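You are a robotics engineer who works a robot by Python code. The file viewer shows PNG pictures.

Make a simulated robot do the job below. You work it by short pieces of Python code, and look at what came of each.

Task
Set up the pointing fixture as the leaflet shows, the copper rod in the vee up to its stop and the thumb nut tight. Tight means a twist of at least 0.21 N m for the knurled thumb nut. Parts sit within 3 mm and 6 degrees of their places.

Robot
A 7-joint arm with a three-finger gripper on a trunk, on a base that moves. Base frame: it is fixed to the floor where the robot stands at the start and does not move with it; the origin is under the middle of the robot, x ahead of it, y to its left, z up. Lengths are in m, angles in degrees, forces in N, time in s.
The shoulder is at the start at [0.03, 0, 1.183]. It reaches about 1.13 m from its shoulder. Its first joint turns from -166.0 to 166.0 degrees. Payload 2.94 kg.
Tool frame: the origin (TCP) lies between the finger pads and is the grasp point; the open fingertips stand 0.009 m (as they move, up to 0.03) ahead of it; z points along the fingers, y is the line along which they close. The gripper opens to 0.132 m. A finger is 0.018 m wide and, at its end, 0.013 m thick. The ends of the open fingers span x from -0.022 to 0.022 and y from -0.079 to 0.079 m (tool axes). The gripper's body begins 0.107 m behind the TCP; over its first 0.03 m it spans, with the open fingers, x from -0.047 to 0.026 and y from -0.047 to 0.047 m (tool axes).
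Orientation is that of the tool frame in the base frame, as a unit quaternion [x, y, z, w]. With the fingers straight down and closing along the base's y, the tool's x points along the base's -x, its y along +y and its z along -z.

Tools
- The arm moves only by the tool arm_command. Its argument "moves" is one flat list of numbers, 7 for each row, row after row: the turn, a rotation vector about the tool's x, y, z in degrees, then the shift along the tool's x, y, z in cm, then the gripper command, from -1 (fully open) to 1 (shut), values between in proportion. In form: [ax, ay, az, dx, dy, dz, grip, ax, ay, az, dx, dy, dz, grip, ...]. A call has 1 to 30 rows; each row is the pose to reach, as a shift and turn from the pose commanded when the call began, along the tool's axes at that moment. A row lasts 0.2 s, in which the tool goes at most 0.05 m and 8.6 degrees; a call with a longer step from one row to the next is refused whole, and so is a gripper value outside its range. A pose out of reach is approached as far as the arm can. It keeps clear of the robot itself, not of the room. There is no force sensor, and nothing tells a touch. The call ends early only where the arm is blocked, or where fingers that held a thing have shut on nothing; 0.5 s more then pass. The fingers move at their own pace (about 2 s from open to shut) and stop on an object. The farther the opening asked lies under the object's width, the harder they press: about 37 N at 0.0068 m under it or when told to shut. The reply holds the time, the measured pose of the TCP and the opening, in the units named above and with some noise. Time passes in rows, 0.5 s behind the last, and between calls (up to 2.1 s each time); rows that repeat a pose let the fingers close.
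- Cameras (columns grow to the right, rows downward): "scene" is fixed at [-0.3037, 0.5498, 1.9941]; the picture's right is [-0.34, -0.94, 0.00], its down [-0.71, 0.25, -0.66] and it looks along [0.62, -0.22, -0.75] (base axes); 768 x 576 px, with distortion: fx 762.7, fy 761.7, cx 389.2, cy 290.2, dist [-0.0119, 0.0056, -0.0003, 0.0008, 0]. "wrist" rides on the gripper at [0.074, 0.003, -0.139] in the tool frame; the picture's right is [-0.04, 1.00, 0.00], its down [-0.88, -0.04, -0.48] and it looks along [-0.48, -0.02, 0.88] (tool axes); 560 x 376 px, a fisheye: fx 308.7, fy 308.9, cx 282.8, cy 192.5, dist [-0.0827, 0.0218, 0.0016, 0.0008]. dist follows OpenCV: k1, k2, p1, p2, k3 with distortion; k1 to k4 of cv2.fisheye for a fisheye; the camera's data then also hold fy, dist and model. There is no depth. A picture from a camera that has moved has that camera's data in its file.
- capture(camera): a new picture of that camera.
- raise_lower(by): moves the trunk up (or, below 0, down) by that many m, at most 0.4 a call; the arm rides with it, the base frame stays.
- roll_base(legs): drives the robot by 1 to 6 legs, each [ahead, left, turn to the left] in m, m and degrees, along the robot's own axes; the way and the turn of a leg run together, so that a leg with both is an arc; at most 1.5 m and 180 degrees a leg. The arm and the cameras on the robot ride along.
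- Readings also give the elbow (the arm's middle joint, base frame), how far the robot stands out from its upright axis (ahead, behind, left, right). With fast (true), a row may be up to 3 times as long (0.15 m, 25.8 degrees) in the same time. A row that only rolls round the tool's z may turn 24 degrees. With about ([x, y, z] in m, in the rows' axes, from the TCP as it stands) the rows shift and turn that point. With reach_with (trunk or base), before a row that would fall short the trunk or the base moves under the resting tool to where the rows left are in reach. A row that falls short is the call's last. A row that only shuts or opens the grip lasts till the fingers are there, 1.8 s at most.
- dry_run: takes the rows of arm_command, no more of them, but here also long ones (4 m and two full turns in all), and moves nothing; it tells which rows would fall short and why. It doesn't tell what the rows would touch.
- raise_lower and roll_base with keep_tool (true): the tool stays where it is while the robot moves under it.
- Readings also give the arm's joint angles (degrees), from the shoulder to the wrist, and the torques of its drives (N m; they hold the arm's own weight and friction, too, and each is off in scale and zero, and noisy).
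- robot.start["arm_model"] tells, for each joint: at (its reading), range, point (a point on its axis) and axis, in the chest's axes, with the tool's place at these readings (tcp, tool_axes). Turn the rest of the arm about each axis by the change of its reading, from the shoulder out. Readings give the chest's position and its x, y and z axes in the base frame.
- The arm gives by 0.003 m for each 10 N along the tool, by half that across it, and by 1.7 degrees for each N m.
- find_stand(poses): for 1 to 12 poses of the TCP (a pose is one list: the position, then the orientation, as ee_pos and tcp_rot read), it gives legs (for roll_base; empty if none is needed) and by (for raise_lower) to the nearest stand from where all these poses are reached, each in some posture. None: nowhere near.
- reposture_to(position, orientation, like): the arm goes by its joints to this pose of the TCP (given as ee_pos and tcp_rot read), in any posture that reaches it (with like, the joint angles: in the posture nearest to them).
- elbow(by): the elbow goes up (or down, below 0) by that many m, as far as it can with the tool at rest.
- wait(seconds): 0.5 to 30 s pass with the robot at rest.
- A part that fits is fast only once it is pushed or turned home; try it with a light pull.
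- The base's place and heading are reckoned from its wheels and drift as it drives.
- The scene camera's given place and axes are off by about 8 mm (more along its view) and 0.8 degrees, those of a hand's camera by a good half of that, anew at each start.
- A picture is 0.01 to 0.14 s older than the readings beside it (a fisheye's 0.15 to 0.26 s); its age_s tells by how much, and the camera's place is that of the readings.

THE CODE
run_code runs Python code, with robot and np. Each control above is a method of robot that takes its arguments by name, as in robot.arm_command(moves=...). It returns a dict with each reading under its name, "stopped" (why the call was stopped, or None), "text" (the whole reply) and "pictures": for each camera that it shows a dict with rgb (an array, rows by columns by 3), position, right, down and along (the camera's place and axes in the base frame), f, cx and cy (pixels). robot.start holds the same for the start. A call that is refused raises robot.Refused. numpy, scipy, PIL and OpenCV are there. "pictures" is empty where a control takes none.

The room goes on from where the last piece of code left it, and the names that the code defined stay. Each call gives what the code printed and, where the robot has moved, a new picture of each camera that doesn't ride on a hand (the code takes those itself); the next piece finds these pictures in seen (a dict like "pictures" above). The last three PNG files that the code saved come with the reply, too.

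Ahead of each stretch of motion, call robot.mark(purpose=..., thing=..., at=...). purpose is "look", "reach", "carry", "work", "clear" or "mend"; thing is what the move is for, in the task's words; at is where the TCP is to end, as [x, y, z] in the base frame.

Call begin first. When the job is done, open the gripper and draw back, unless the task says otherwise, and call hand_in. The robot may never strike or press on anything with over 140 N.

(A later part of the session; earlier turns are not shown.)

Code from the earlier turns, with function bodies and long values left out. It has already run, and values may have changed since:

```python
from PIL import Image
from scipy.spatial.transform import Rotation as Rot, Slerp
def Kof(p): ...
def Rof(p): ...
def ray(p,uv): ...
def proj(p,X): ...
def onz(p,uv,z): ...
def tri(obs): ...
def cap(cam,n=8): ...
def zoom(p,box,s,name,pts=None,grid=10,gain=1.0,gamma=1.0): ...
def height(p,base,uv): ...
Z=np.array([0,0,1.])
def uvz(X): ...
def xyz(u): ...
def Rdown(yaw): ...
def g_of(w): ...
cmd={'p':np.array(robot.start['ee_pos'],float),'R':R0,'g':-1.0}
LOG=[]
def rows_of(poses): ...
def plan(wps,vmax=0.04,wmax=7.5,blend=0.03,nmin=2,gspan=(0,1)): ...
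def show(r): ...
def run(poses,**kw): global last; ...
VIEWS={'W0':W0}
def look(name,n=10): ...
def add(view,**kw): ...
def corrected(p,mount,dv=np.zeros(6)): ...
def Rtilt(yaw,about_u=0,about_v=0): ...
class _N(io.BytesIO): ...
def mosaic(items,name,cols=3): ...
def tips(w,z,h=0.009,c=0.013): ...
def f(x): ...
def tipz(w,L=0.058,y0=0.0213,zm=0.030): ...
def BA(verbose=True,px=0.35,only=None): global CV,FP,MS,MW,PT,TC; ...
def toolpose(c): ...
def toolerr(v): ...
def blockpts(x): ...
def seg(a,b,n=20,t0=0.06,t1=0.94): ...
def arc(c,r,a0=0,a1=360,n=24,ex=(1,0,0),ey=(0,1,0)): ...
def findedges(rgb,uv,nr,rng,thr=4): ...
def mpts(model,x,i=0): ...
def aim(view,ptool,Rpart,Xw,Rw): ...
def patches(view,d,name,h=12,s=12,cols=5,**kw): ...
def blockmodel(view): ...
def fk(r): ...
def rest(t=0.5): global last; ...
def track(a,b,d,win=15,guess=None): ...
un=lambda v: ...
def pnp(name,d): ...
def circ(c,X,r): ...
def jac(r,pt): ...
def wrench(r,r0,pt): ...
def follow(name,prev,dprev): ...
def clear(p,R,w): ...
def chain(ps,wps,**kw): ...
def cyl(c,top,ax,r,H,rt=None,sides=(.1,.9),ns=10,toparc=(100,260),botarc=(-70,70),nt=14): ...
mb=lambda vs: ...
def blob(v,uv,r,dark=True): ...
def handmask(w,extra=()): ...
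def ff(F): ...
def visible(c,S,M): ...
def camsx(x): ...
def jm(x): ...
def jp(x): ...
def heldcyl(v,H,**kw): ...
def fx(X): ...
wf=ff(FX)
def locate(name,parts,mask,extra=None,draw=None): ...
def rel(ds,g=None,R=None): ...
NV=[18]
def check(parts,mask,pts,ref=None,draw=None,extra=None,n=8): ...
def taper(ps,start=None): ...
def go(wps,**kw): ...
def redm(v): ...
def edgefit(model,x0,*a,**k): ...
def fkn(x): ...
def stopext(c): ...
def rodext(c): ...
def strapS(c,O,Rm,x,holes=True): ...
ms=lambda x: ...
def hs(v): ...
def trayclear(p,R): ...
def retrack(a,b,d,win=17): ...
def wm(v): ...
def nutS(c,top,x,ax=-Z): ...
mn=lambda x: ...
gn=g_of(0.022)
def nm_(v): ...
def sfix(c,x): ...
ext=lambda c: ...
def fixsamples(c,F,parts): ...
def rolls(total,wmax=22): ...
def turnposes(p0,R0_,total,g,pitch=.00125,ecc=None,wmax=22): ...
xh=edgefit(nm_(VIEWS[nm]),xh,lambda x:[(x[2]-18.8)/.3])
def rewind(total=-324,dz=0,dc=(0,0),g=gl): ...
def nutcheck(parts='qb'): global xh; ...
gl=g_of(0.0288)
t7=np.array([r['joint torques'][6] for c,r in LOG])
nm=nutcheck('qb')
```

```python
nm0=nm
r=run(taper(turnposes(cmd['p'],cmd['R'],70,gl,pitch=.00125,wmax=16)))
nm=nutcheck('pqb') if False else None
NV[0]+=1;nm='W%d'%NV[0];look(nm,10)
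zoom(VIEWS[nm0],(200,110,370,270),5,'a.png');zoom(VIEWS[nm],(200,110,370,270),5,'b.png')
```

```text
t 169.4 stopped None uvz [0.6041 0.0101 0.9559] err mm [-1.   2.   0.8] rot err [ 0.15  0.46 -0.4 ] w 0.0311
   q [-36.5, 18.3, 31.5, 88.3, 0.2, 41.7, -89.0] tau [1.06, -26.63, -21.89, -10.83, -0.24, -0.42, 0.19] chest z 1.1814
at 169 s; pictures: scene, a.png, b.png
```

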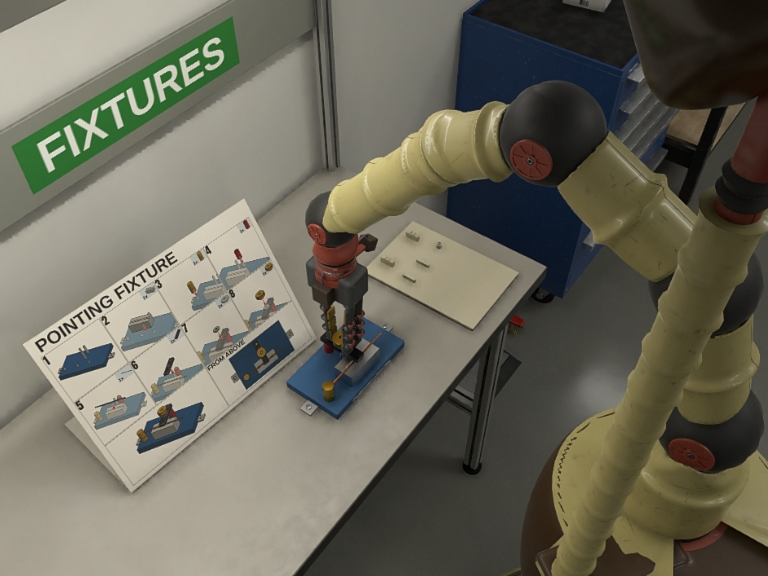

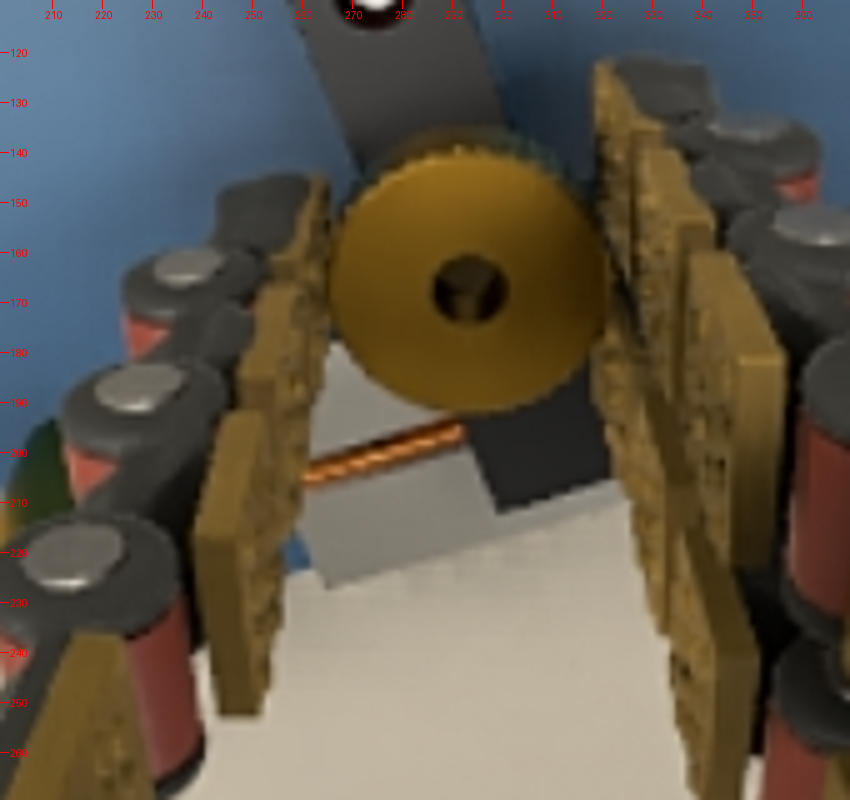

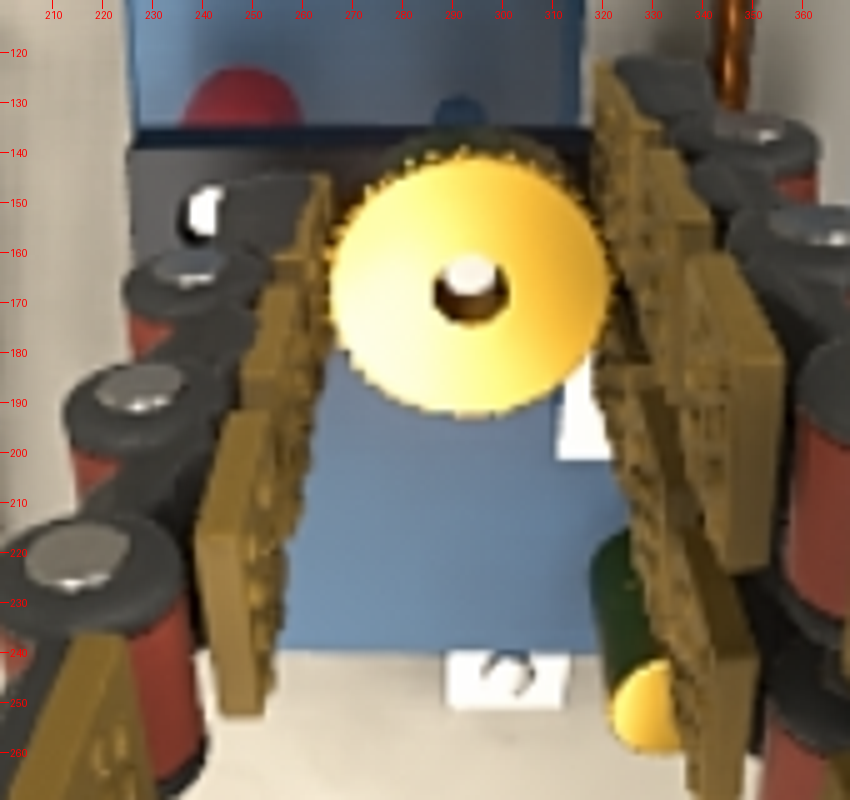

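```python
c=robot.capture(camera='wrist');print(c.keys());print(c['text'])
for cm,r in LOG[-22:]:
    print(r['time'],r['gripper_width'],r['joint angles'][6],r['joint torques'],np.round((np.array(r['ee_pos'])-cm['p'])*1000,1))
```

```text
dict_keys(['stopped', 'text', 'taken', 'pictures'])
taken
102.2 0.0207 2.9 [-0.68, -27.1, -22.44, -9.68, -0.05, -0.08, 0.21] [-1.5  0.2  1.2]
103.6 0.0207 2.8 [-0.07, -27.15, -20.52, -8.69, 0.06, -0.07, 0.06] [-0.5 -0.3  1.6]
104.4 0.0306 2.8 [-0.59, -28.26, -21.48, -9.86, -0.07, 0.1, 0.15] [-1.9 -0.2  1.9]
107.9 0.0459 -89.7 [-1.08, -31.85, -22.76, -9.95, -0.17, 0.15, 0.12] [-1.5  0.4  0.7]
110.8 0.0306 -90.2 [-0.21, -32.95, -23.1, -9.61, 0.02, 0.09, 0.1] [-1.7 -0.   1.3]
113.9 0.0306 -156.4 [-0.13, -27.38, -22.01, -9.87, 0.03, -0.13, 0.03] [-1.5 -0.5  0.5]
114.8 0.0306 -156.3 [0.02, -28.13, -21.71, -9.68, -0.09, -0.05, 0.11] [-1.6  1.6 -0. ]
116.2 0.0306 -157.1 [-0.23, -24.05, -20.12, -9.78, -0.02, -1.06, 0.04] [-2.3 -1.   3. ]
117.1 0.0306 -157.2 [-1.04, -28.89, -22.21, -10.05, 0.17, 0.34, 0.17] [-2.4  0.8 -0.2]
120.2 0.0306 3.1 [-0.26, -24.77, -19.02, -8.19, -0.07, 0.35, 0.22] [-1.6  0.6  2.1]
122.8 0.0306 163.4 [-2.04, -25.02, -20.38, -8.87, 0.52, -0.04, 0.11] [-2.3  1.7  1.6]
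129.0 0.0306 -159.0 [-1.67, -26.64, -21.77, -9.77, 0.24, 0.05, 0.12] [-2.3 -0.5  0.4]
132.9 0.0306 163.1 [-2.41, -27.01, -21.62, -10.1, 0.23, -0.04, 0.07] [-0.9 -0.7  0.4]
138.4 0.0313 -159.1 [1.03, -27.03, -21.02, -10.08, -0.26, 0.03, 0.11] [-2.3 -0.2 -1.1]
142.6 0.0306 163.3 [0.82, -27.36, -22.14, -10.39, -0.52, -0.56, 0.11] [-1.9  1.6  0.2]
147.6 0.0311 -159.0 [0.79, -27.2, -21.68, -9.9, -0.15, 0.12, 0.06] [-2.7  1.1  1. ]
151.6 0.0307 162.8 [1.88, -27.75, -21.55, -9.47, -0.58, -0.02, 0.04] [-2.2  0.9  1. ]
156.7 0.0307 -159.1 [-0.84, -26.62, -22.12, -10.39, 0.01, -0.12, 0.1] [-1.7  0.8  0.7]
159.7 0.0307 2.0 [1.18, -27.55, -21.49, -9.82, -0.7, 0.06, 0.13] [-3.   1.  -0.5]
162.6 0.0307 163.0 [-1.16, -27.13, -21.87, -10.81, 0.27, -0.22, 0.11] [-2.8 -0.   0.2]
167.5 0.0311 -159.2 [0.33, -27.43, -21.65, -9.36, -0.31, 0.13, 0.14] [-3.   0.2  0.3]
169.4 0.0311 -89.0 [1.06, -26.63, -21.89, -10.83, -0.24, -0.42, 0.19] [-2.   1.   0.8]
at 169 s; pictures: none, as the robot has not moved
```

```python
from scipy.ndimage import map_coordinates, gaussian_filter1d
def rim(nm):
    v=VIEWS[nm];x=edgefit(nm_(v),xh,lambda x:[(x[2]-18.8)/.01],quiet=True)
    g=v['rgb'][:,:,0]
    rows=[]
    for rr in np.linspace(14,18.5,30):
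        P=arc(x[:3]*.001,rr*.001,0,360,721)
        P=np.array(P)
        if P.ndim==3: P=P[:,0]
        uv=np.array([proj(TC,p[:3]) for p in P]).reshape(-1,2)
        rows.append(map_coordinates(g,[uv[:,1],uv[:,0]],order=3))
    return np.array(rows),x
ims=[];RIM={}
for k in ['W57','W58','W59','W60','W61','W62','W63','W64']:
    a,x=rim(k);RIM[k]=a
    hp=a-gaussian_filter1d(a,10,axis=1)
    ims.append(np.clip(128+hp*4,0,255));ims.append(np.zeros((3,a.shape[1])))
Image.fromarray(np.vstack(ims).astype(np.uint8)).resize((1442,33*8*3)).save('a.png')
```

```text
at 169 s; pictures: a.png
```

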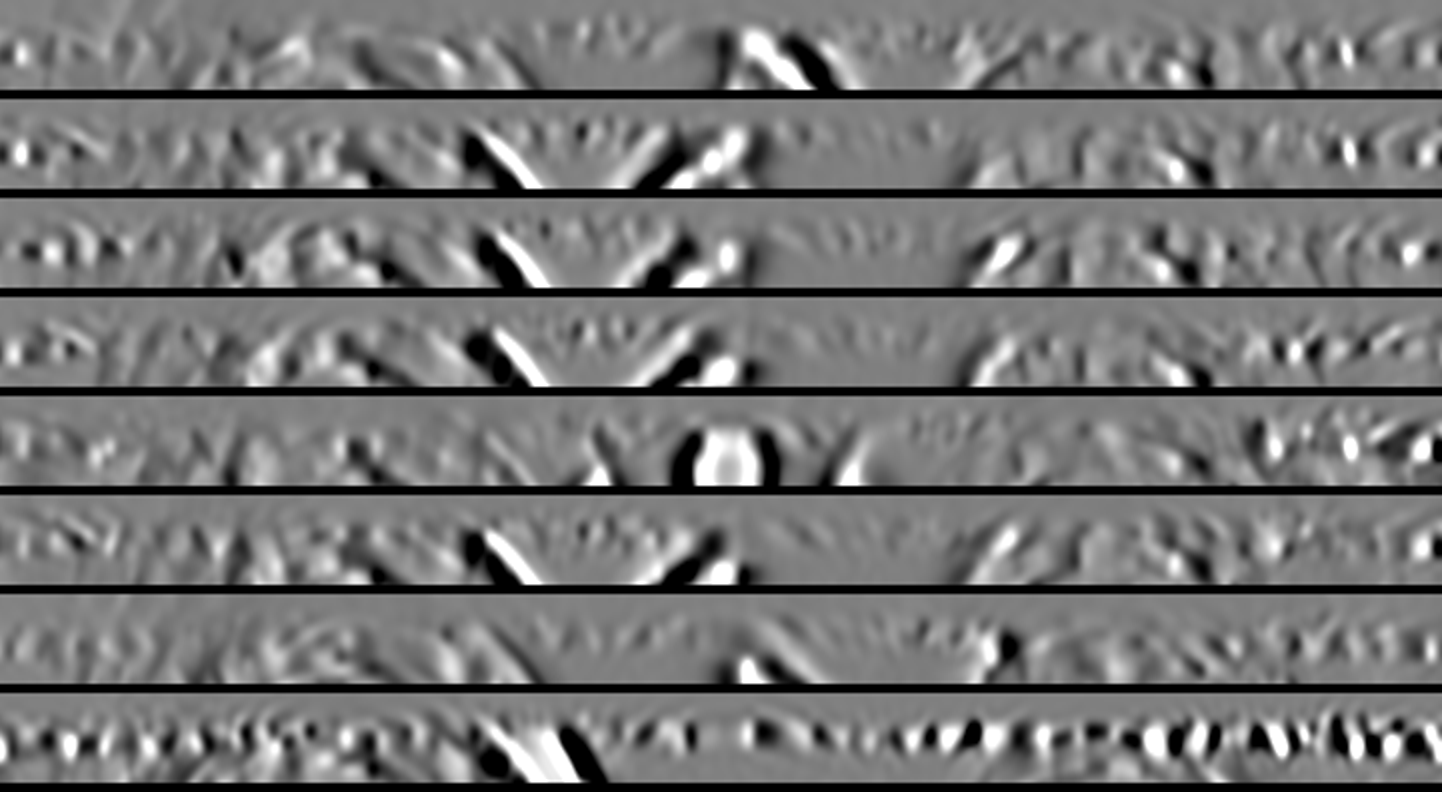

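```python
th=np.radians(np.linspace(0,360,721,endpoint=False))
for k,a in RIM.items():
    s=a[10:17].mean(0);hp=s-gaussian_filter1d(s,8,mode='wrap');hp=hp/np.sqrt(gaussian_filter1d(hp**2,20,mode='wrap')+1)
    F=np.array([(hp*np.exp(-1j*n*th)).mean() for n in range(20,90)])
    i=np.argsort(-abs(F))[:4]
    print(k,[(int(j+20),round(float(abs(F[j])),2),round(float(np.degrees(np.angle(F[j]))))) for j in i])
```

```text
W57 [(36, 0.23, 177), (21, 0.15, -49), (35, 0.15, 139), (34, 0.15, 67)]
W58 [(36, 0.26, 174), (37, 0.25, 161), (26, 0.19, 24), (24, 0.14, -122)]
W59 [(36, 0.27, -105), (37, 0.23, -77), (25, 0.15, 140), (23, 0.15, -102)]
W60 [(36, 0.21, -105), (23, 0.21, -24), (37, 0.2, -105), (20, 0.15, -59)]
W61 [(36, 0.25, 167), (37, 0.2, 162), (26, 0.16, -8), (35, 0.15, -43)]
W62 [(37, 0.24, 165), (36, 0.23, -169), (32, 0.19, -113), (31, 0.17, 118)]
W63 [(36, 0.32, 112), (37, 0.19, 72), (38, 0.16, 149), (26, 0.16, 64)]
W64 [(36, 0.39, 94), (37, 0.25, 102), (35, 0.14, -55), (29, 0.13, 2)]
at 169 s; pictures: none, as the robot has not moved
```

```python
def phase(k):
    a,x=rim(k);s=a[10:17].mean(0);hp=s-gaussian_filter1d(s,8,mode='wrap');hp=hp/np.sqrt(gaussian_filter1d(hp**2,20,mode='wrap')+1)
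    F=(hp*np.exp(-1j*36*th)).mean();print(k,'knurl amp',round(abs(F),2),'phase',round(np.degrees(np.angle(F))))
r=run(taper(turnposes(cmd['p'],cmd['R'],85,gl,pitch=.00125,wmax=16)))
nm=nutcheck('pb');phase(nm)
zoom(VIEWS[nm],(120,20,460,290),3,'a.png',grid=20)
```

```text
t 171.5 stopped None uvz [0.6037 0.0096 0.9552] err mm [-0.5  1.4  0.4] rot err [ 0.11  0.22 -0.02] w 0.0311
   q [-36.5, 18.0, 31.8, 88.6, 0.4, 41.2, -4.3] tau [0.82, -27.06, -21.67, -10.75, -0.47, -0.6, 0.14] chest z 1.1814
fit [-0.09  1.16  0.3  -2.57 -0.92  1.91] sd [0.23 0.24 0.13 0.96 0.96 0.7 ] n 97 med px 0.15
W65 true-cmd mm [-0.78  2.89 -0.08] deg [-0.09  0.28  0.05]
  point [33.75 -0.02 45.59]
F uvz [-2.9  1.5  2. ] M [ 0.09 -0.25  0.02]
  in hand [-1.63  0.41] nut top by ray [34.   -0.01 62.61] bottom 46.01
W65 knurl amp 0.23 phase 137
at 171 s; pictures: scene, a.png
```

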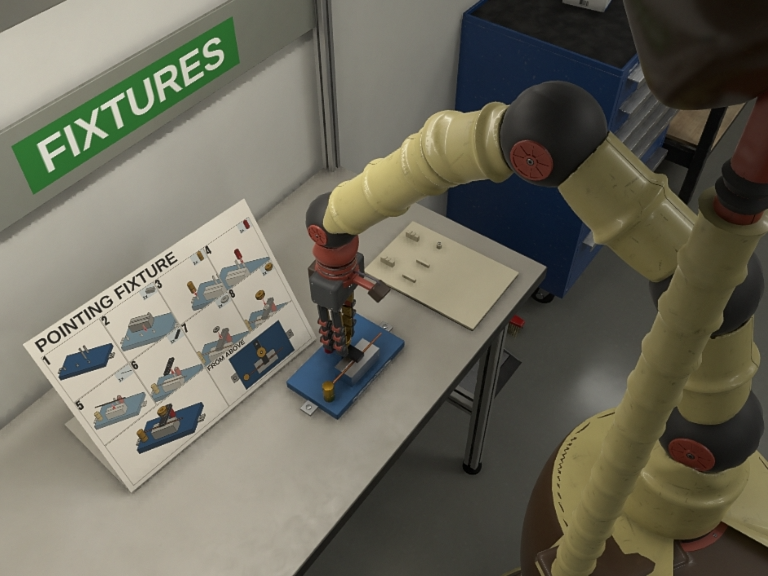

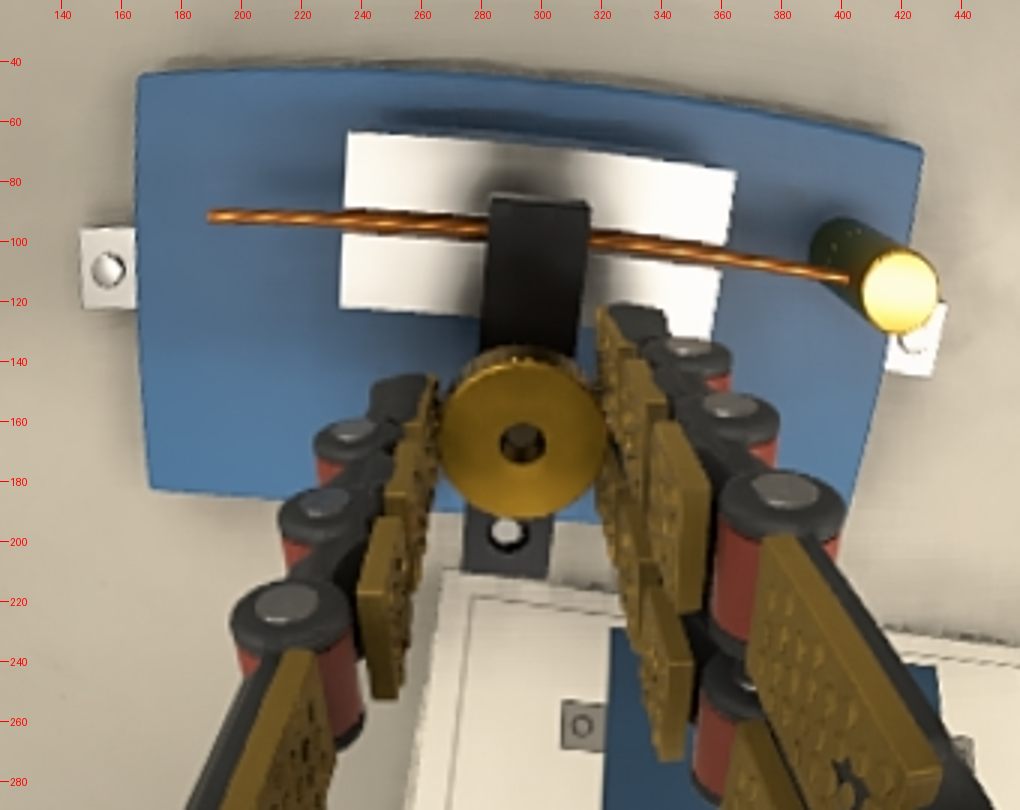

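```python
r=run(taper(turnposes(cmd['p'],cmd['R'],85,gl,pitch=.00125,wmax=16)))
NV[0]+=1;nm='W%d'%NV[0];look(nm,10);phase(nm)
zoom(VIEWS[nm],(120,20,460,290),3,'a.png',grid=20)
```

```text
t 173.5 stopped None uvz [0.6038 0.0101 0.9553] err mm [-0.3  0.9  0.8] rot err [-0.19  0.12 -0.04] w 0.0308
   q [-36.8, 17.9, 31.9, 88.6, -0.2, 41.2, 81.3] tau [-1.7, -26.62, -22.15, -9.92, 0.33, 0.05, 0.07] chest z 1.1814
W66 knurl amp 0.47 phase 114
at 173 s; pictures: scene, a.png
```

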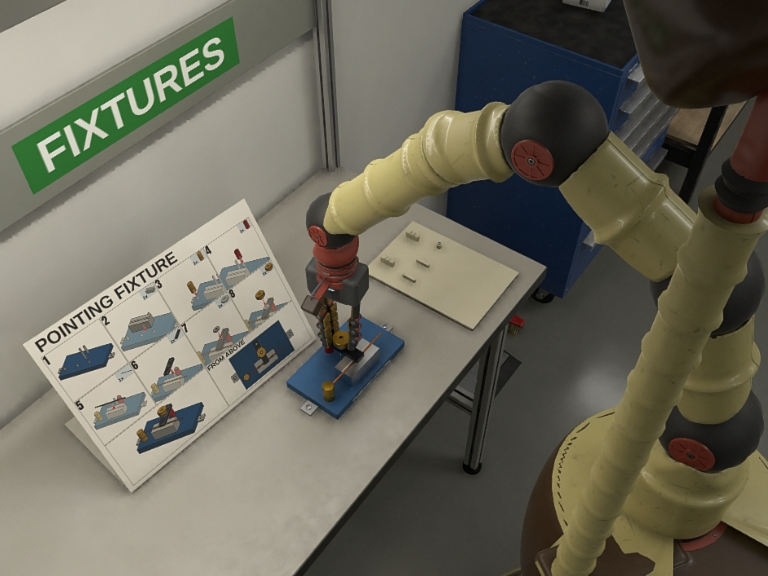

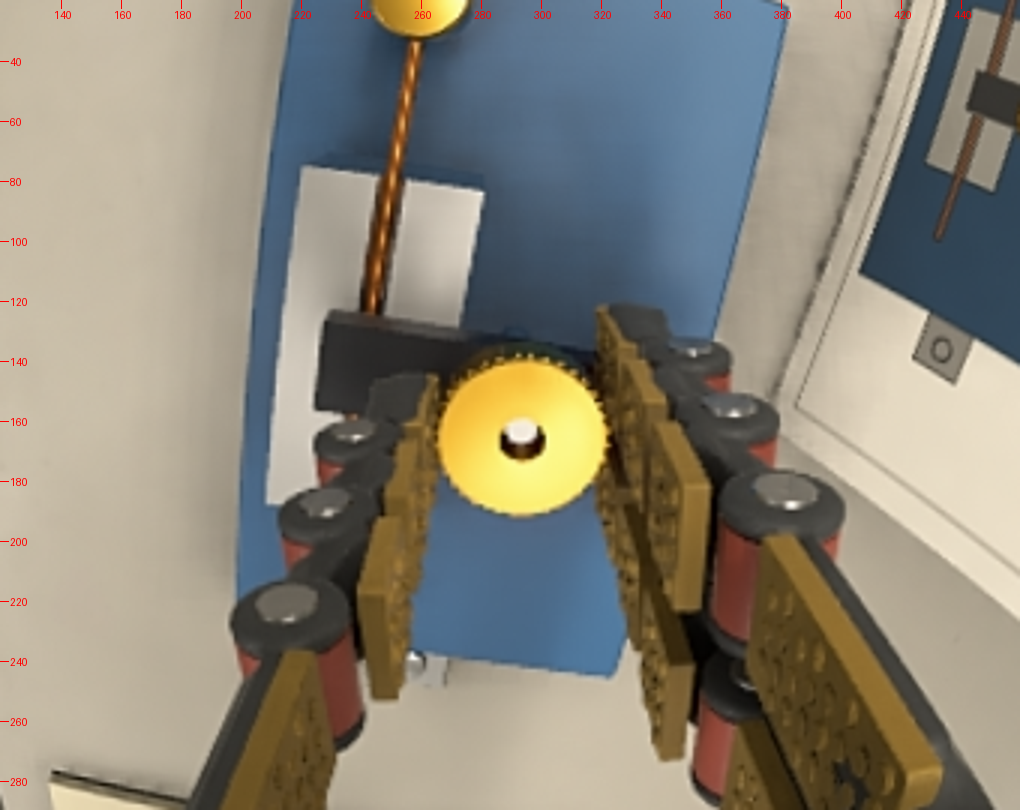

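```python
r=run(taper(turnposes(cmd['p'],cmd['R'],84,gl,pitch=.00125,wmax=16)))
nm=nutcheck('qb');phase(nm)
zoom(VIEWS[nm],(120,20,460,290),3,'a.png',grid=20)
```

```text
t 175.7 stopped None uvz [0.6041 0.0115 0.955 ] err mm [-0.9  2.2  0.8] rot err [0.03 0.48 0.07] w 0.0308
   q [-36.6, 19.0, 30.4, 89.2, 0.1, 41.3, 164.8] tau [0.26, -27.65, -21.78, -10.46, -0.22, -0.62, 0.18] chest z 1.1814
fit [ 0.26  0.59 -0.45 -1.65  0.91  0.28] sd [0.18 0.19 0.1  0.73 0.69 0.46] n 118 med px 0.15
W67 true-cmd mm [ 1.05  2.85 -0.25] deg [0.14 0.39 0.04]
  point [34.31 -0.08 44.84]
F uvz [-2.1  0.5  1.6] M [ 0.08 -0.06  0.06]
  in hand [-2.16  0.31] nut top by ray [34.02 -0.07 62.9 ] bottom 46.3
W67 knurl amp 0.11 phase 15
at 176 s; pictures: scene, a.png
```

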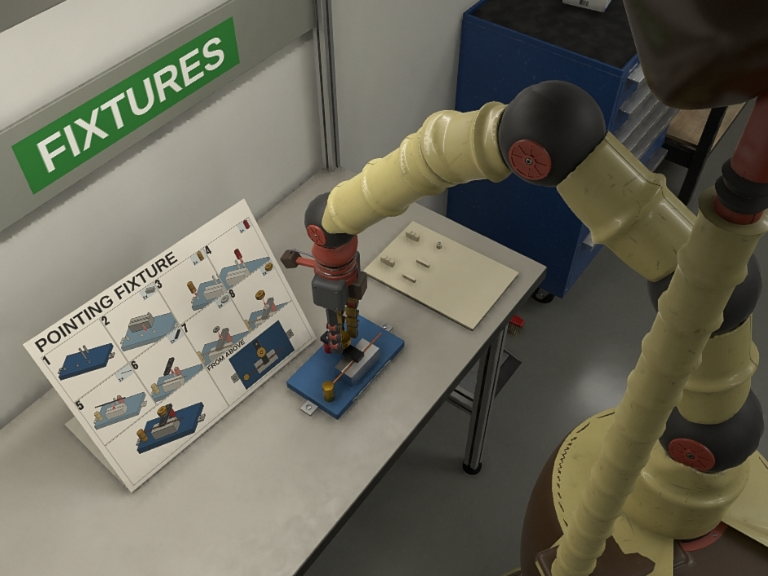

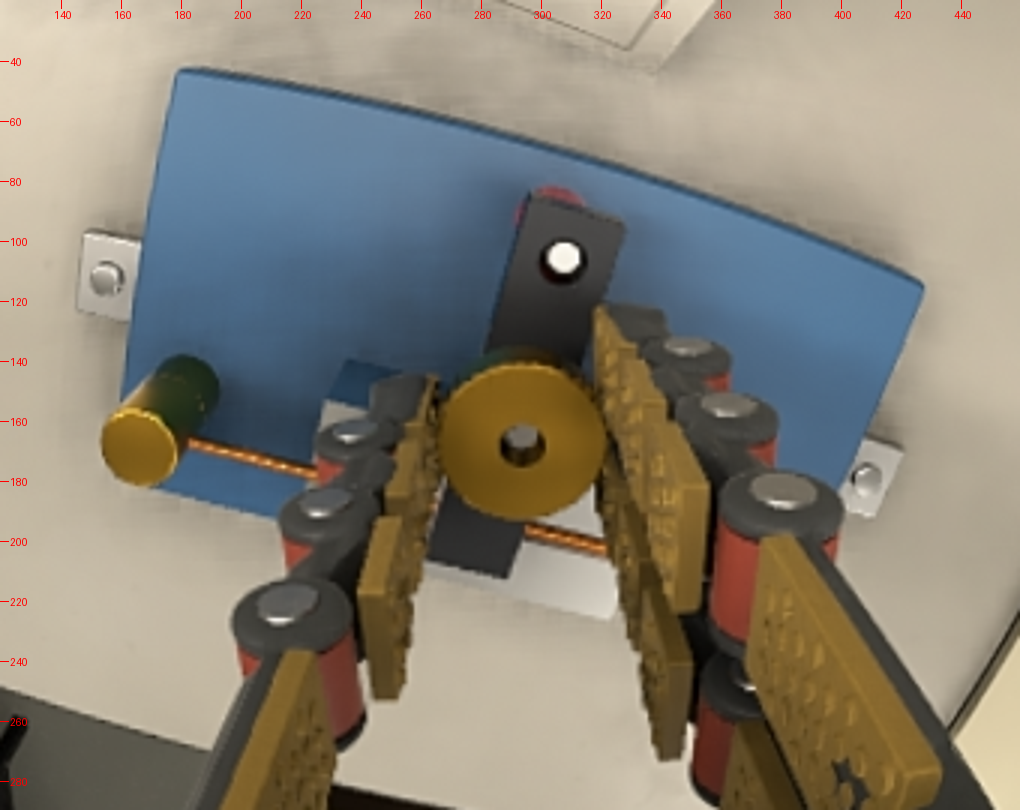

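```python
ims=[]
for k in ['W56','W58','W59','W60','W62','W67']:
    ims.append(np.array(zoom(VIEWS[k],(258,128,328,198),7,'a.png',gain=1.4)))
Image.fromarray(np.vstack([np.hstack(ims[:3]),np.hstack(ims[3:])])).save('a.png')
Sx=cap('scene',24);zoom(Sx,(315,315,385,385),14,'b.png',gain=1.5)
```

```text
at 176 s; pictures: a.png, b.png
```

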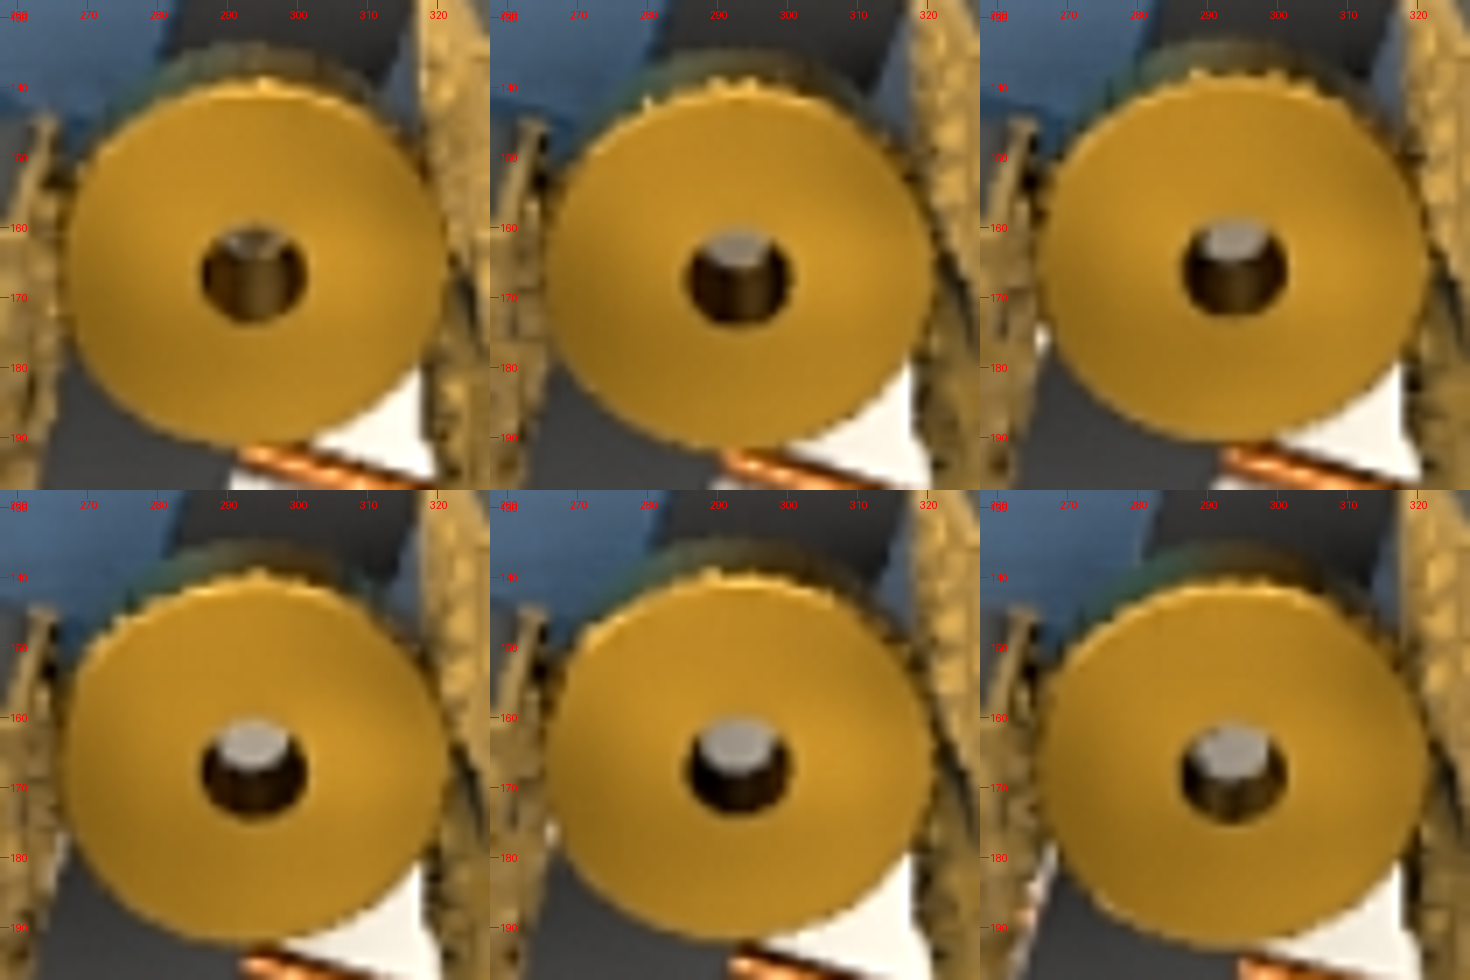

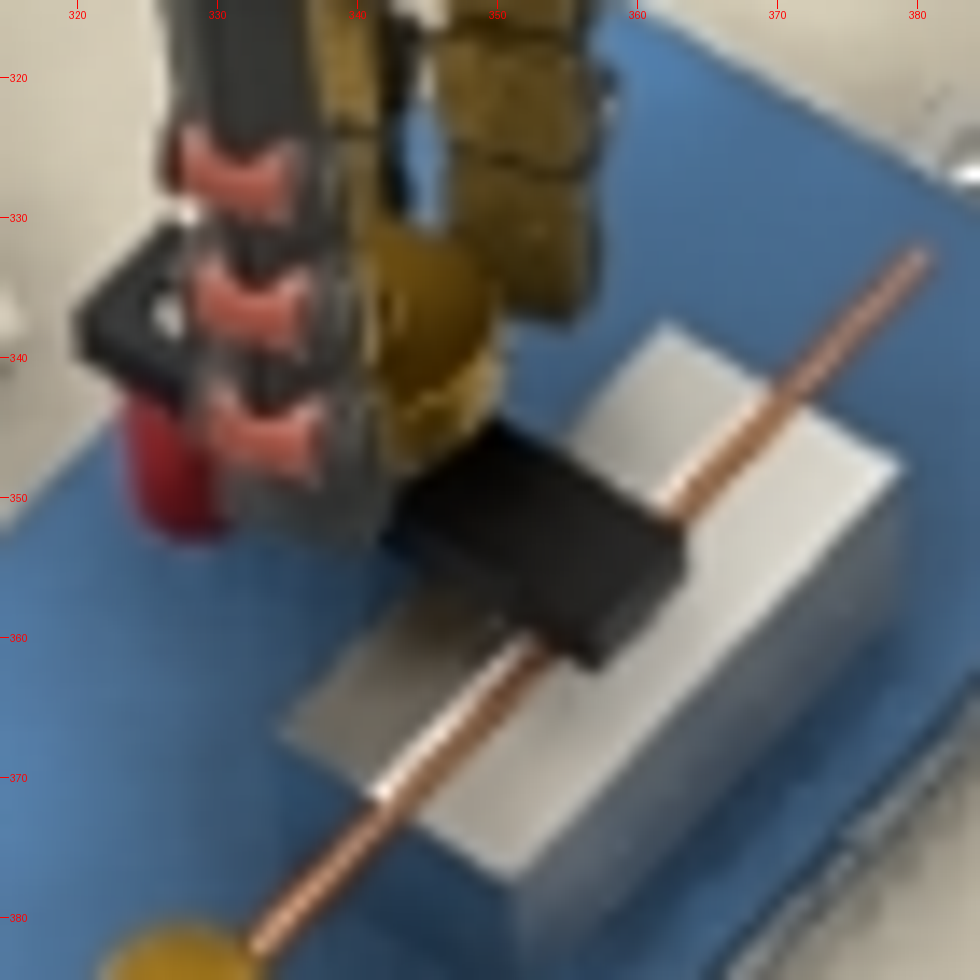

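```python
robot.mark(purpose='work',thing='thumb nut',at=[float(x) for x in cmd['p']+Z*.0007])
r=rewind(-205,dz=.0007,g=gn)
nm=nutcheck('pb');phase(nm)
zoom(VIEWS[nm],(120,20,460,290),3,'a.png',grid=20)
```

```text
t 180.7 stopped None uvz [0.6027 0.0095 0.9551] err mm [-1.9  1.6  0.2] rot err [-0.34  0.22  0.3 ] w 0.0308
   q [-36.6, 18.3, 31.0, 89.2, -0.3, 41.0, -40.0] tau [0.87, -26.81, -22.1, -10.98, -0.23, -0.4, 0.11] chest z 1.1814
fit [ 0.78  0.56 -0.18 -0.26 -0.37  0.31] sd [0.17 0.16 0.11 0.65 0.66 0.43] n 99 med px 0.1
W68 true-cmd mm [-1.41  2.22 -0.53] deg [-0.31  0.16  0.22]
  point [33.05 -0.48 45.25]
F uvz [-2.9  1.   1.1] M [-0.08 -0.44  0.  ]
  in hand [-2.49  0.04] nut top by ray [34.03 -0.03 62.54] bottom 45.94
W68 knurl amp 0.36 phase 159
at 181 s; pictures: scene, a.png
```

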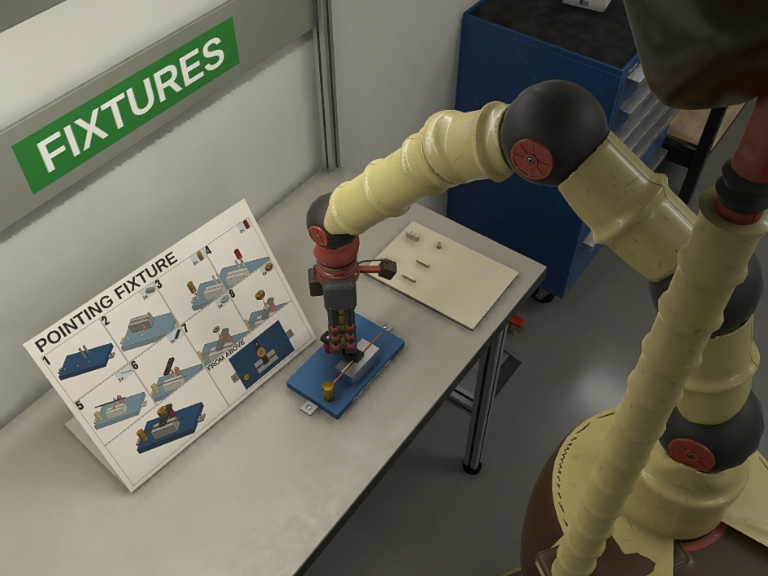

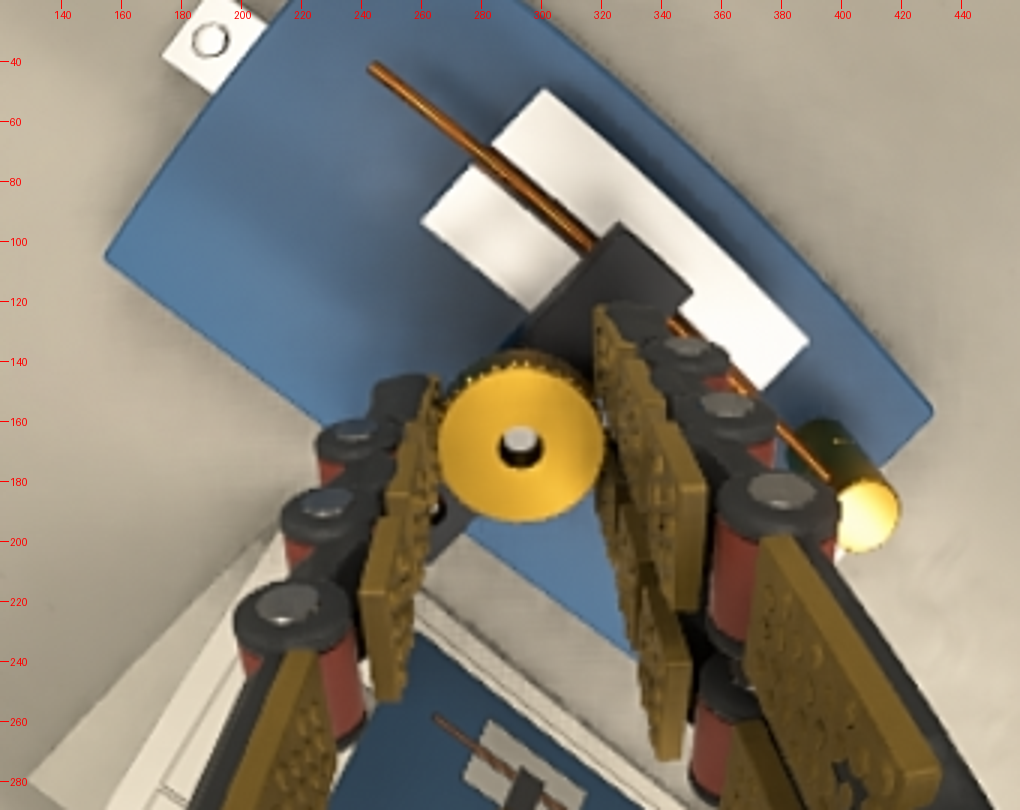

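```python
def tighten(deg,n=4):
    ecc=np.array([xh[0],xh[1],0])*.001;c=cmd['p']+cmd['R'].apply(ecc);ps=[]
    for t in np.linspace(0,1,n+1)[1:]:
        R=cmd['R']*Rot.from_euler('z',deg*t,degrees=True);ps.append((c-R.apply(ecc)-Z*.00125*deg*t/360,R,gn))
    r=run(ps);print('   twist',round(r['joint torques'][6]-.105,2));return r
r=tighten(15)
nm=nutcheck('pb');phase(nm)
```

```text
t 181.9 stopped None uvz [0.6025 0.0099 0.955 ] err mm [-1.7  1.4  0.2] rot err [-0.12  0.14  0.89] w 0.0308
   q [-36.6, 18.4, 31.0, 89.1, -0.1, 41.0, -25.9] tau [0.35, -27.3, -23.13, -11.85, 0.25, -1.08, 0.51] chest z 1.1815
   twist 0.41
fit [ 1.17 -0.38 -0.19 -1.87  0.31 21.04] sd [0.17 0.24 0.13 0.92 0.68 0.54] n 97 med px 0.12
W69 true-cmd mm [-1.26  2.1  -0.51] deg [-0.28  0.37  3.06]
  point [32.93 -0.21 45.22]
F uvz [-4.5 -0.4  1.3] M [-0.01 -0.31  0.39]
  in hand [-2.51  0.09] nut top by ray [33.97  0.05 62.61] bottom 46.01
W69 knurl amp 0.33 phase 158
at 182 s; pictures: scene
```

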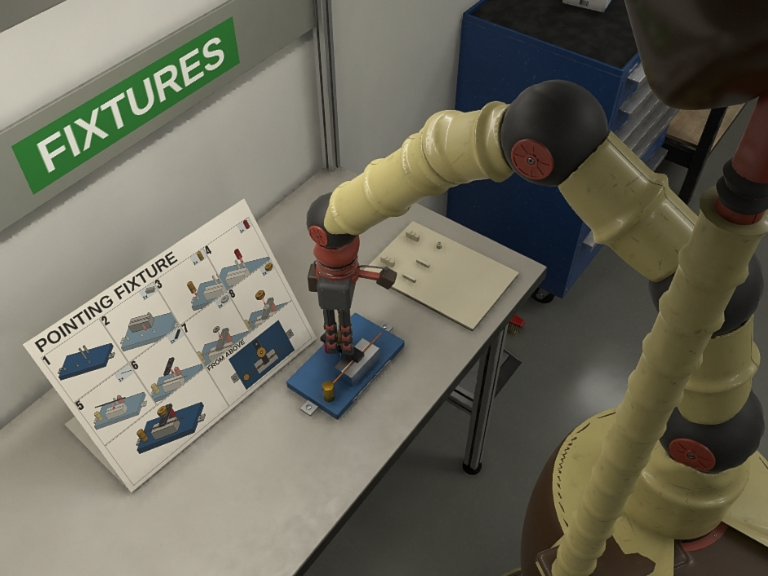

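```python
r=robot.wait(seconds=0.5);LOG.append((dict(cmd),{k:v for k,v in r.items() if k!='pictures'}));show(r)
nm=nutcheck('pb');phase(nm)
zoom(VIEWS[nm],(120,20,460,290),3,'a.png',grid=20)
```

```text
t 182.4 stopped None uvz [0.6025 0.0099 0.955 ] err mm [-1.7  1.4  0.2] rot err [-0.12  0.26  0.63] w 0.0308
   q [-36.6, 18.4, 31.0, 89.1, -0.1, 41.1, -25.7] tau [0.28, -27.6, -23.3, -11.5, 0.24, -1.25, 0.39] chest z 1.1815
fit [-0.37  0.03 -0.32  0.23 -0.09  0.82] sd [0.16 0.18 0.1  0.68 0.6  0.53] n 96 med px 0.1
W70 true-cmd mm [-1.26  2.11 -0.48] deg [-0.13  0.24  0.83]
  point [33.04 -0.13 45.26]
F uvz [-4.2 -0.5  1.5] M [-0.07 -0.07  0.28]
  in hand [-2.4   0.06] nut top by ray [34.01 -0.01 62.55] bottom 45.95
W70 knurl amp 0.32 phase -179
at 182 s; pictures: scene, a.png
```

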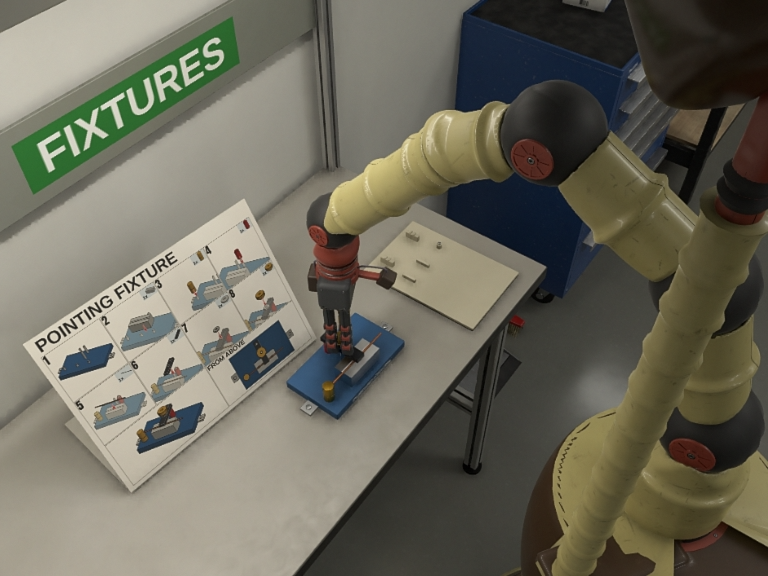

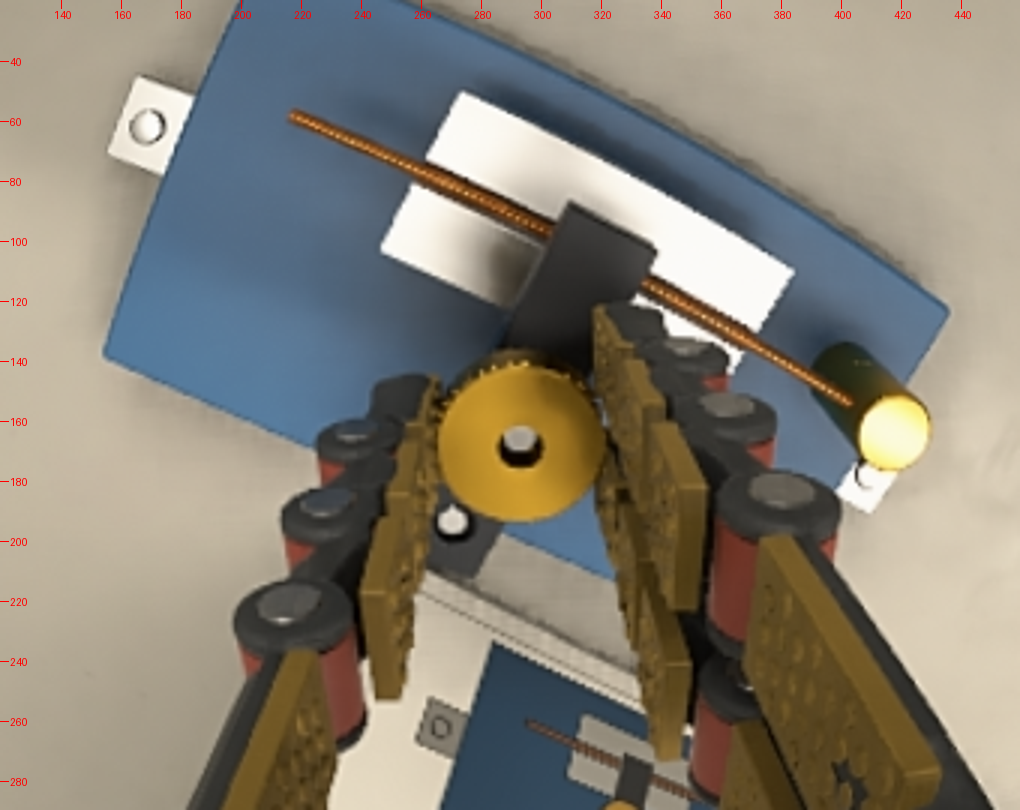

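```python
def tighten(deg,ts=(.25,.55,.8,.95,1)):
    ecc=np.array([xh[0],xh[1],0])*.001;c=cmd['p']+cmd['R'].apply(ecc);ps=[]
    for t in ts:
        R=cmd['R']*Rot.from_euler('z',deg*t,degrees=True);ps.append((c-R.apply(ecc)-Z*.00125*deg*t/360,R,gn))
    r=run(ps);print('   twist',round(r['joint torques'][6]-.105,2));return r
r=tighten(8)
nm=nutcheck('pb');phase(nm)
zoom(VIEWS[nm],(120,20,460,290),3,'a.png',grid=20)
```

```text
t 183.5 stopped None uvz [0.6027 0.0101 0.955 ] err mm [-1.3  1.3  0.2] rot err [-0.1   0.38  1.4 ] w 0.0308
   q [-36.6, 18.5, 31.0, 89.1, 0.0, 41.3, -18.4] tau [0.89, -28.96, -23.7, -11.6, 0.21, -0.76, 0.65] chest z 1.1819
   twist 0.55
fit [ 0.78  0.02 -0.19  0.38 -1.61  6.41] sd [0.21 0.2  0.13 0.74 0.83 0.65] n 96 med px 0.14
W71 true-cmd mm [-1.    2.24 -0.5 ] deg [-0.12  0.36  2.1 ]
  point [33.19  0.19 45.21]
F uvz [-2.8  0.4 -1.2] M [-0.01 -0.12  0.52]
  in hand [-2.27 -0.03] nut top by ray [33.99  0.02 62.76] bottom 46.16
W71 knurl amp 0.28 phase -141
at 183 s; pictures: scene, a.png
```

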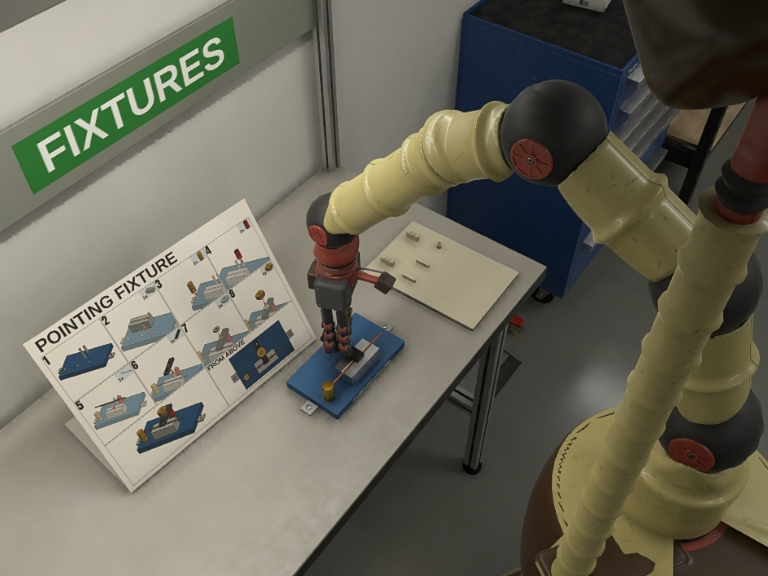

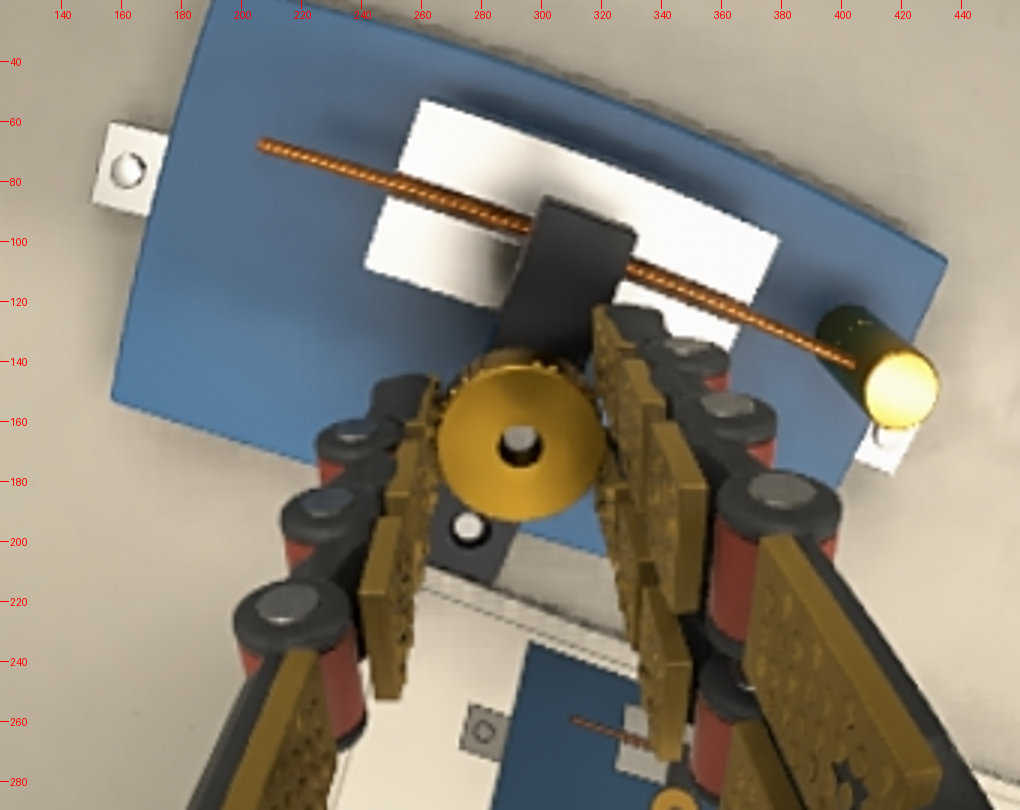

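```python
def onz(nm,uv,z):
    d=ray(CV[nm],np.array(uv,float));o=CV[nm]['position'];t=(wf(0,0,z)[2]-o[2])/d[2];return np.round(fx(o+t*d),1)
pts=[proj(CV[nm],wf(0,l,z)) for l,z in[(71,33),(81,0),(81,50)]]
print(pts)
zoom(VIEWS[nm],(375,110,445,180),12,'a.png',pts=pts[:1],gain=1.3)
zoom(VIEWS[nm],(195,45,345,225),6,'b.png',gain=1.3)
```

```text
[array([406.2572, 141.9003]), array([401.7771, 132.4848]), array([426.9042, 156.4799])]
at 183 s; pictures: a.png, b.png
```

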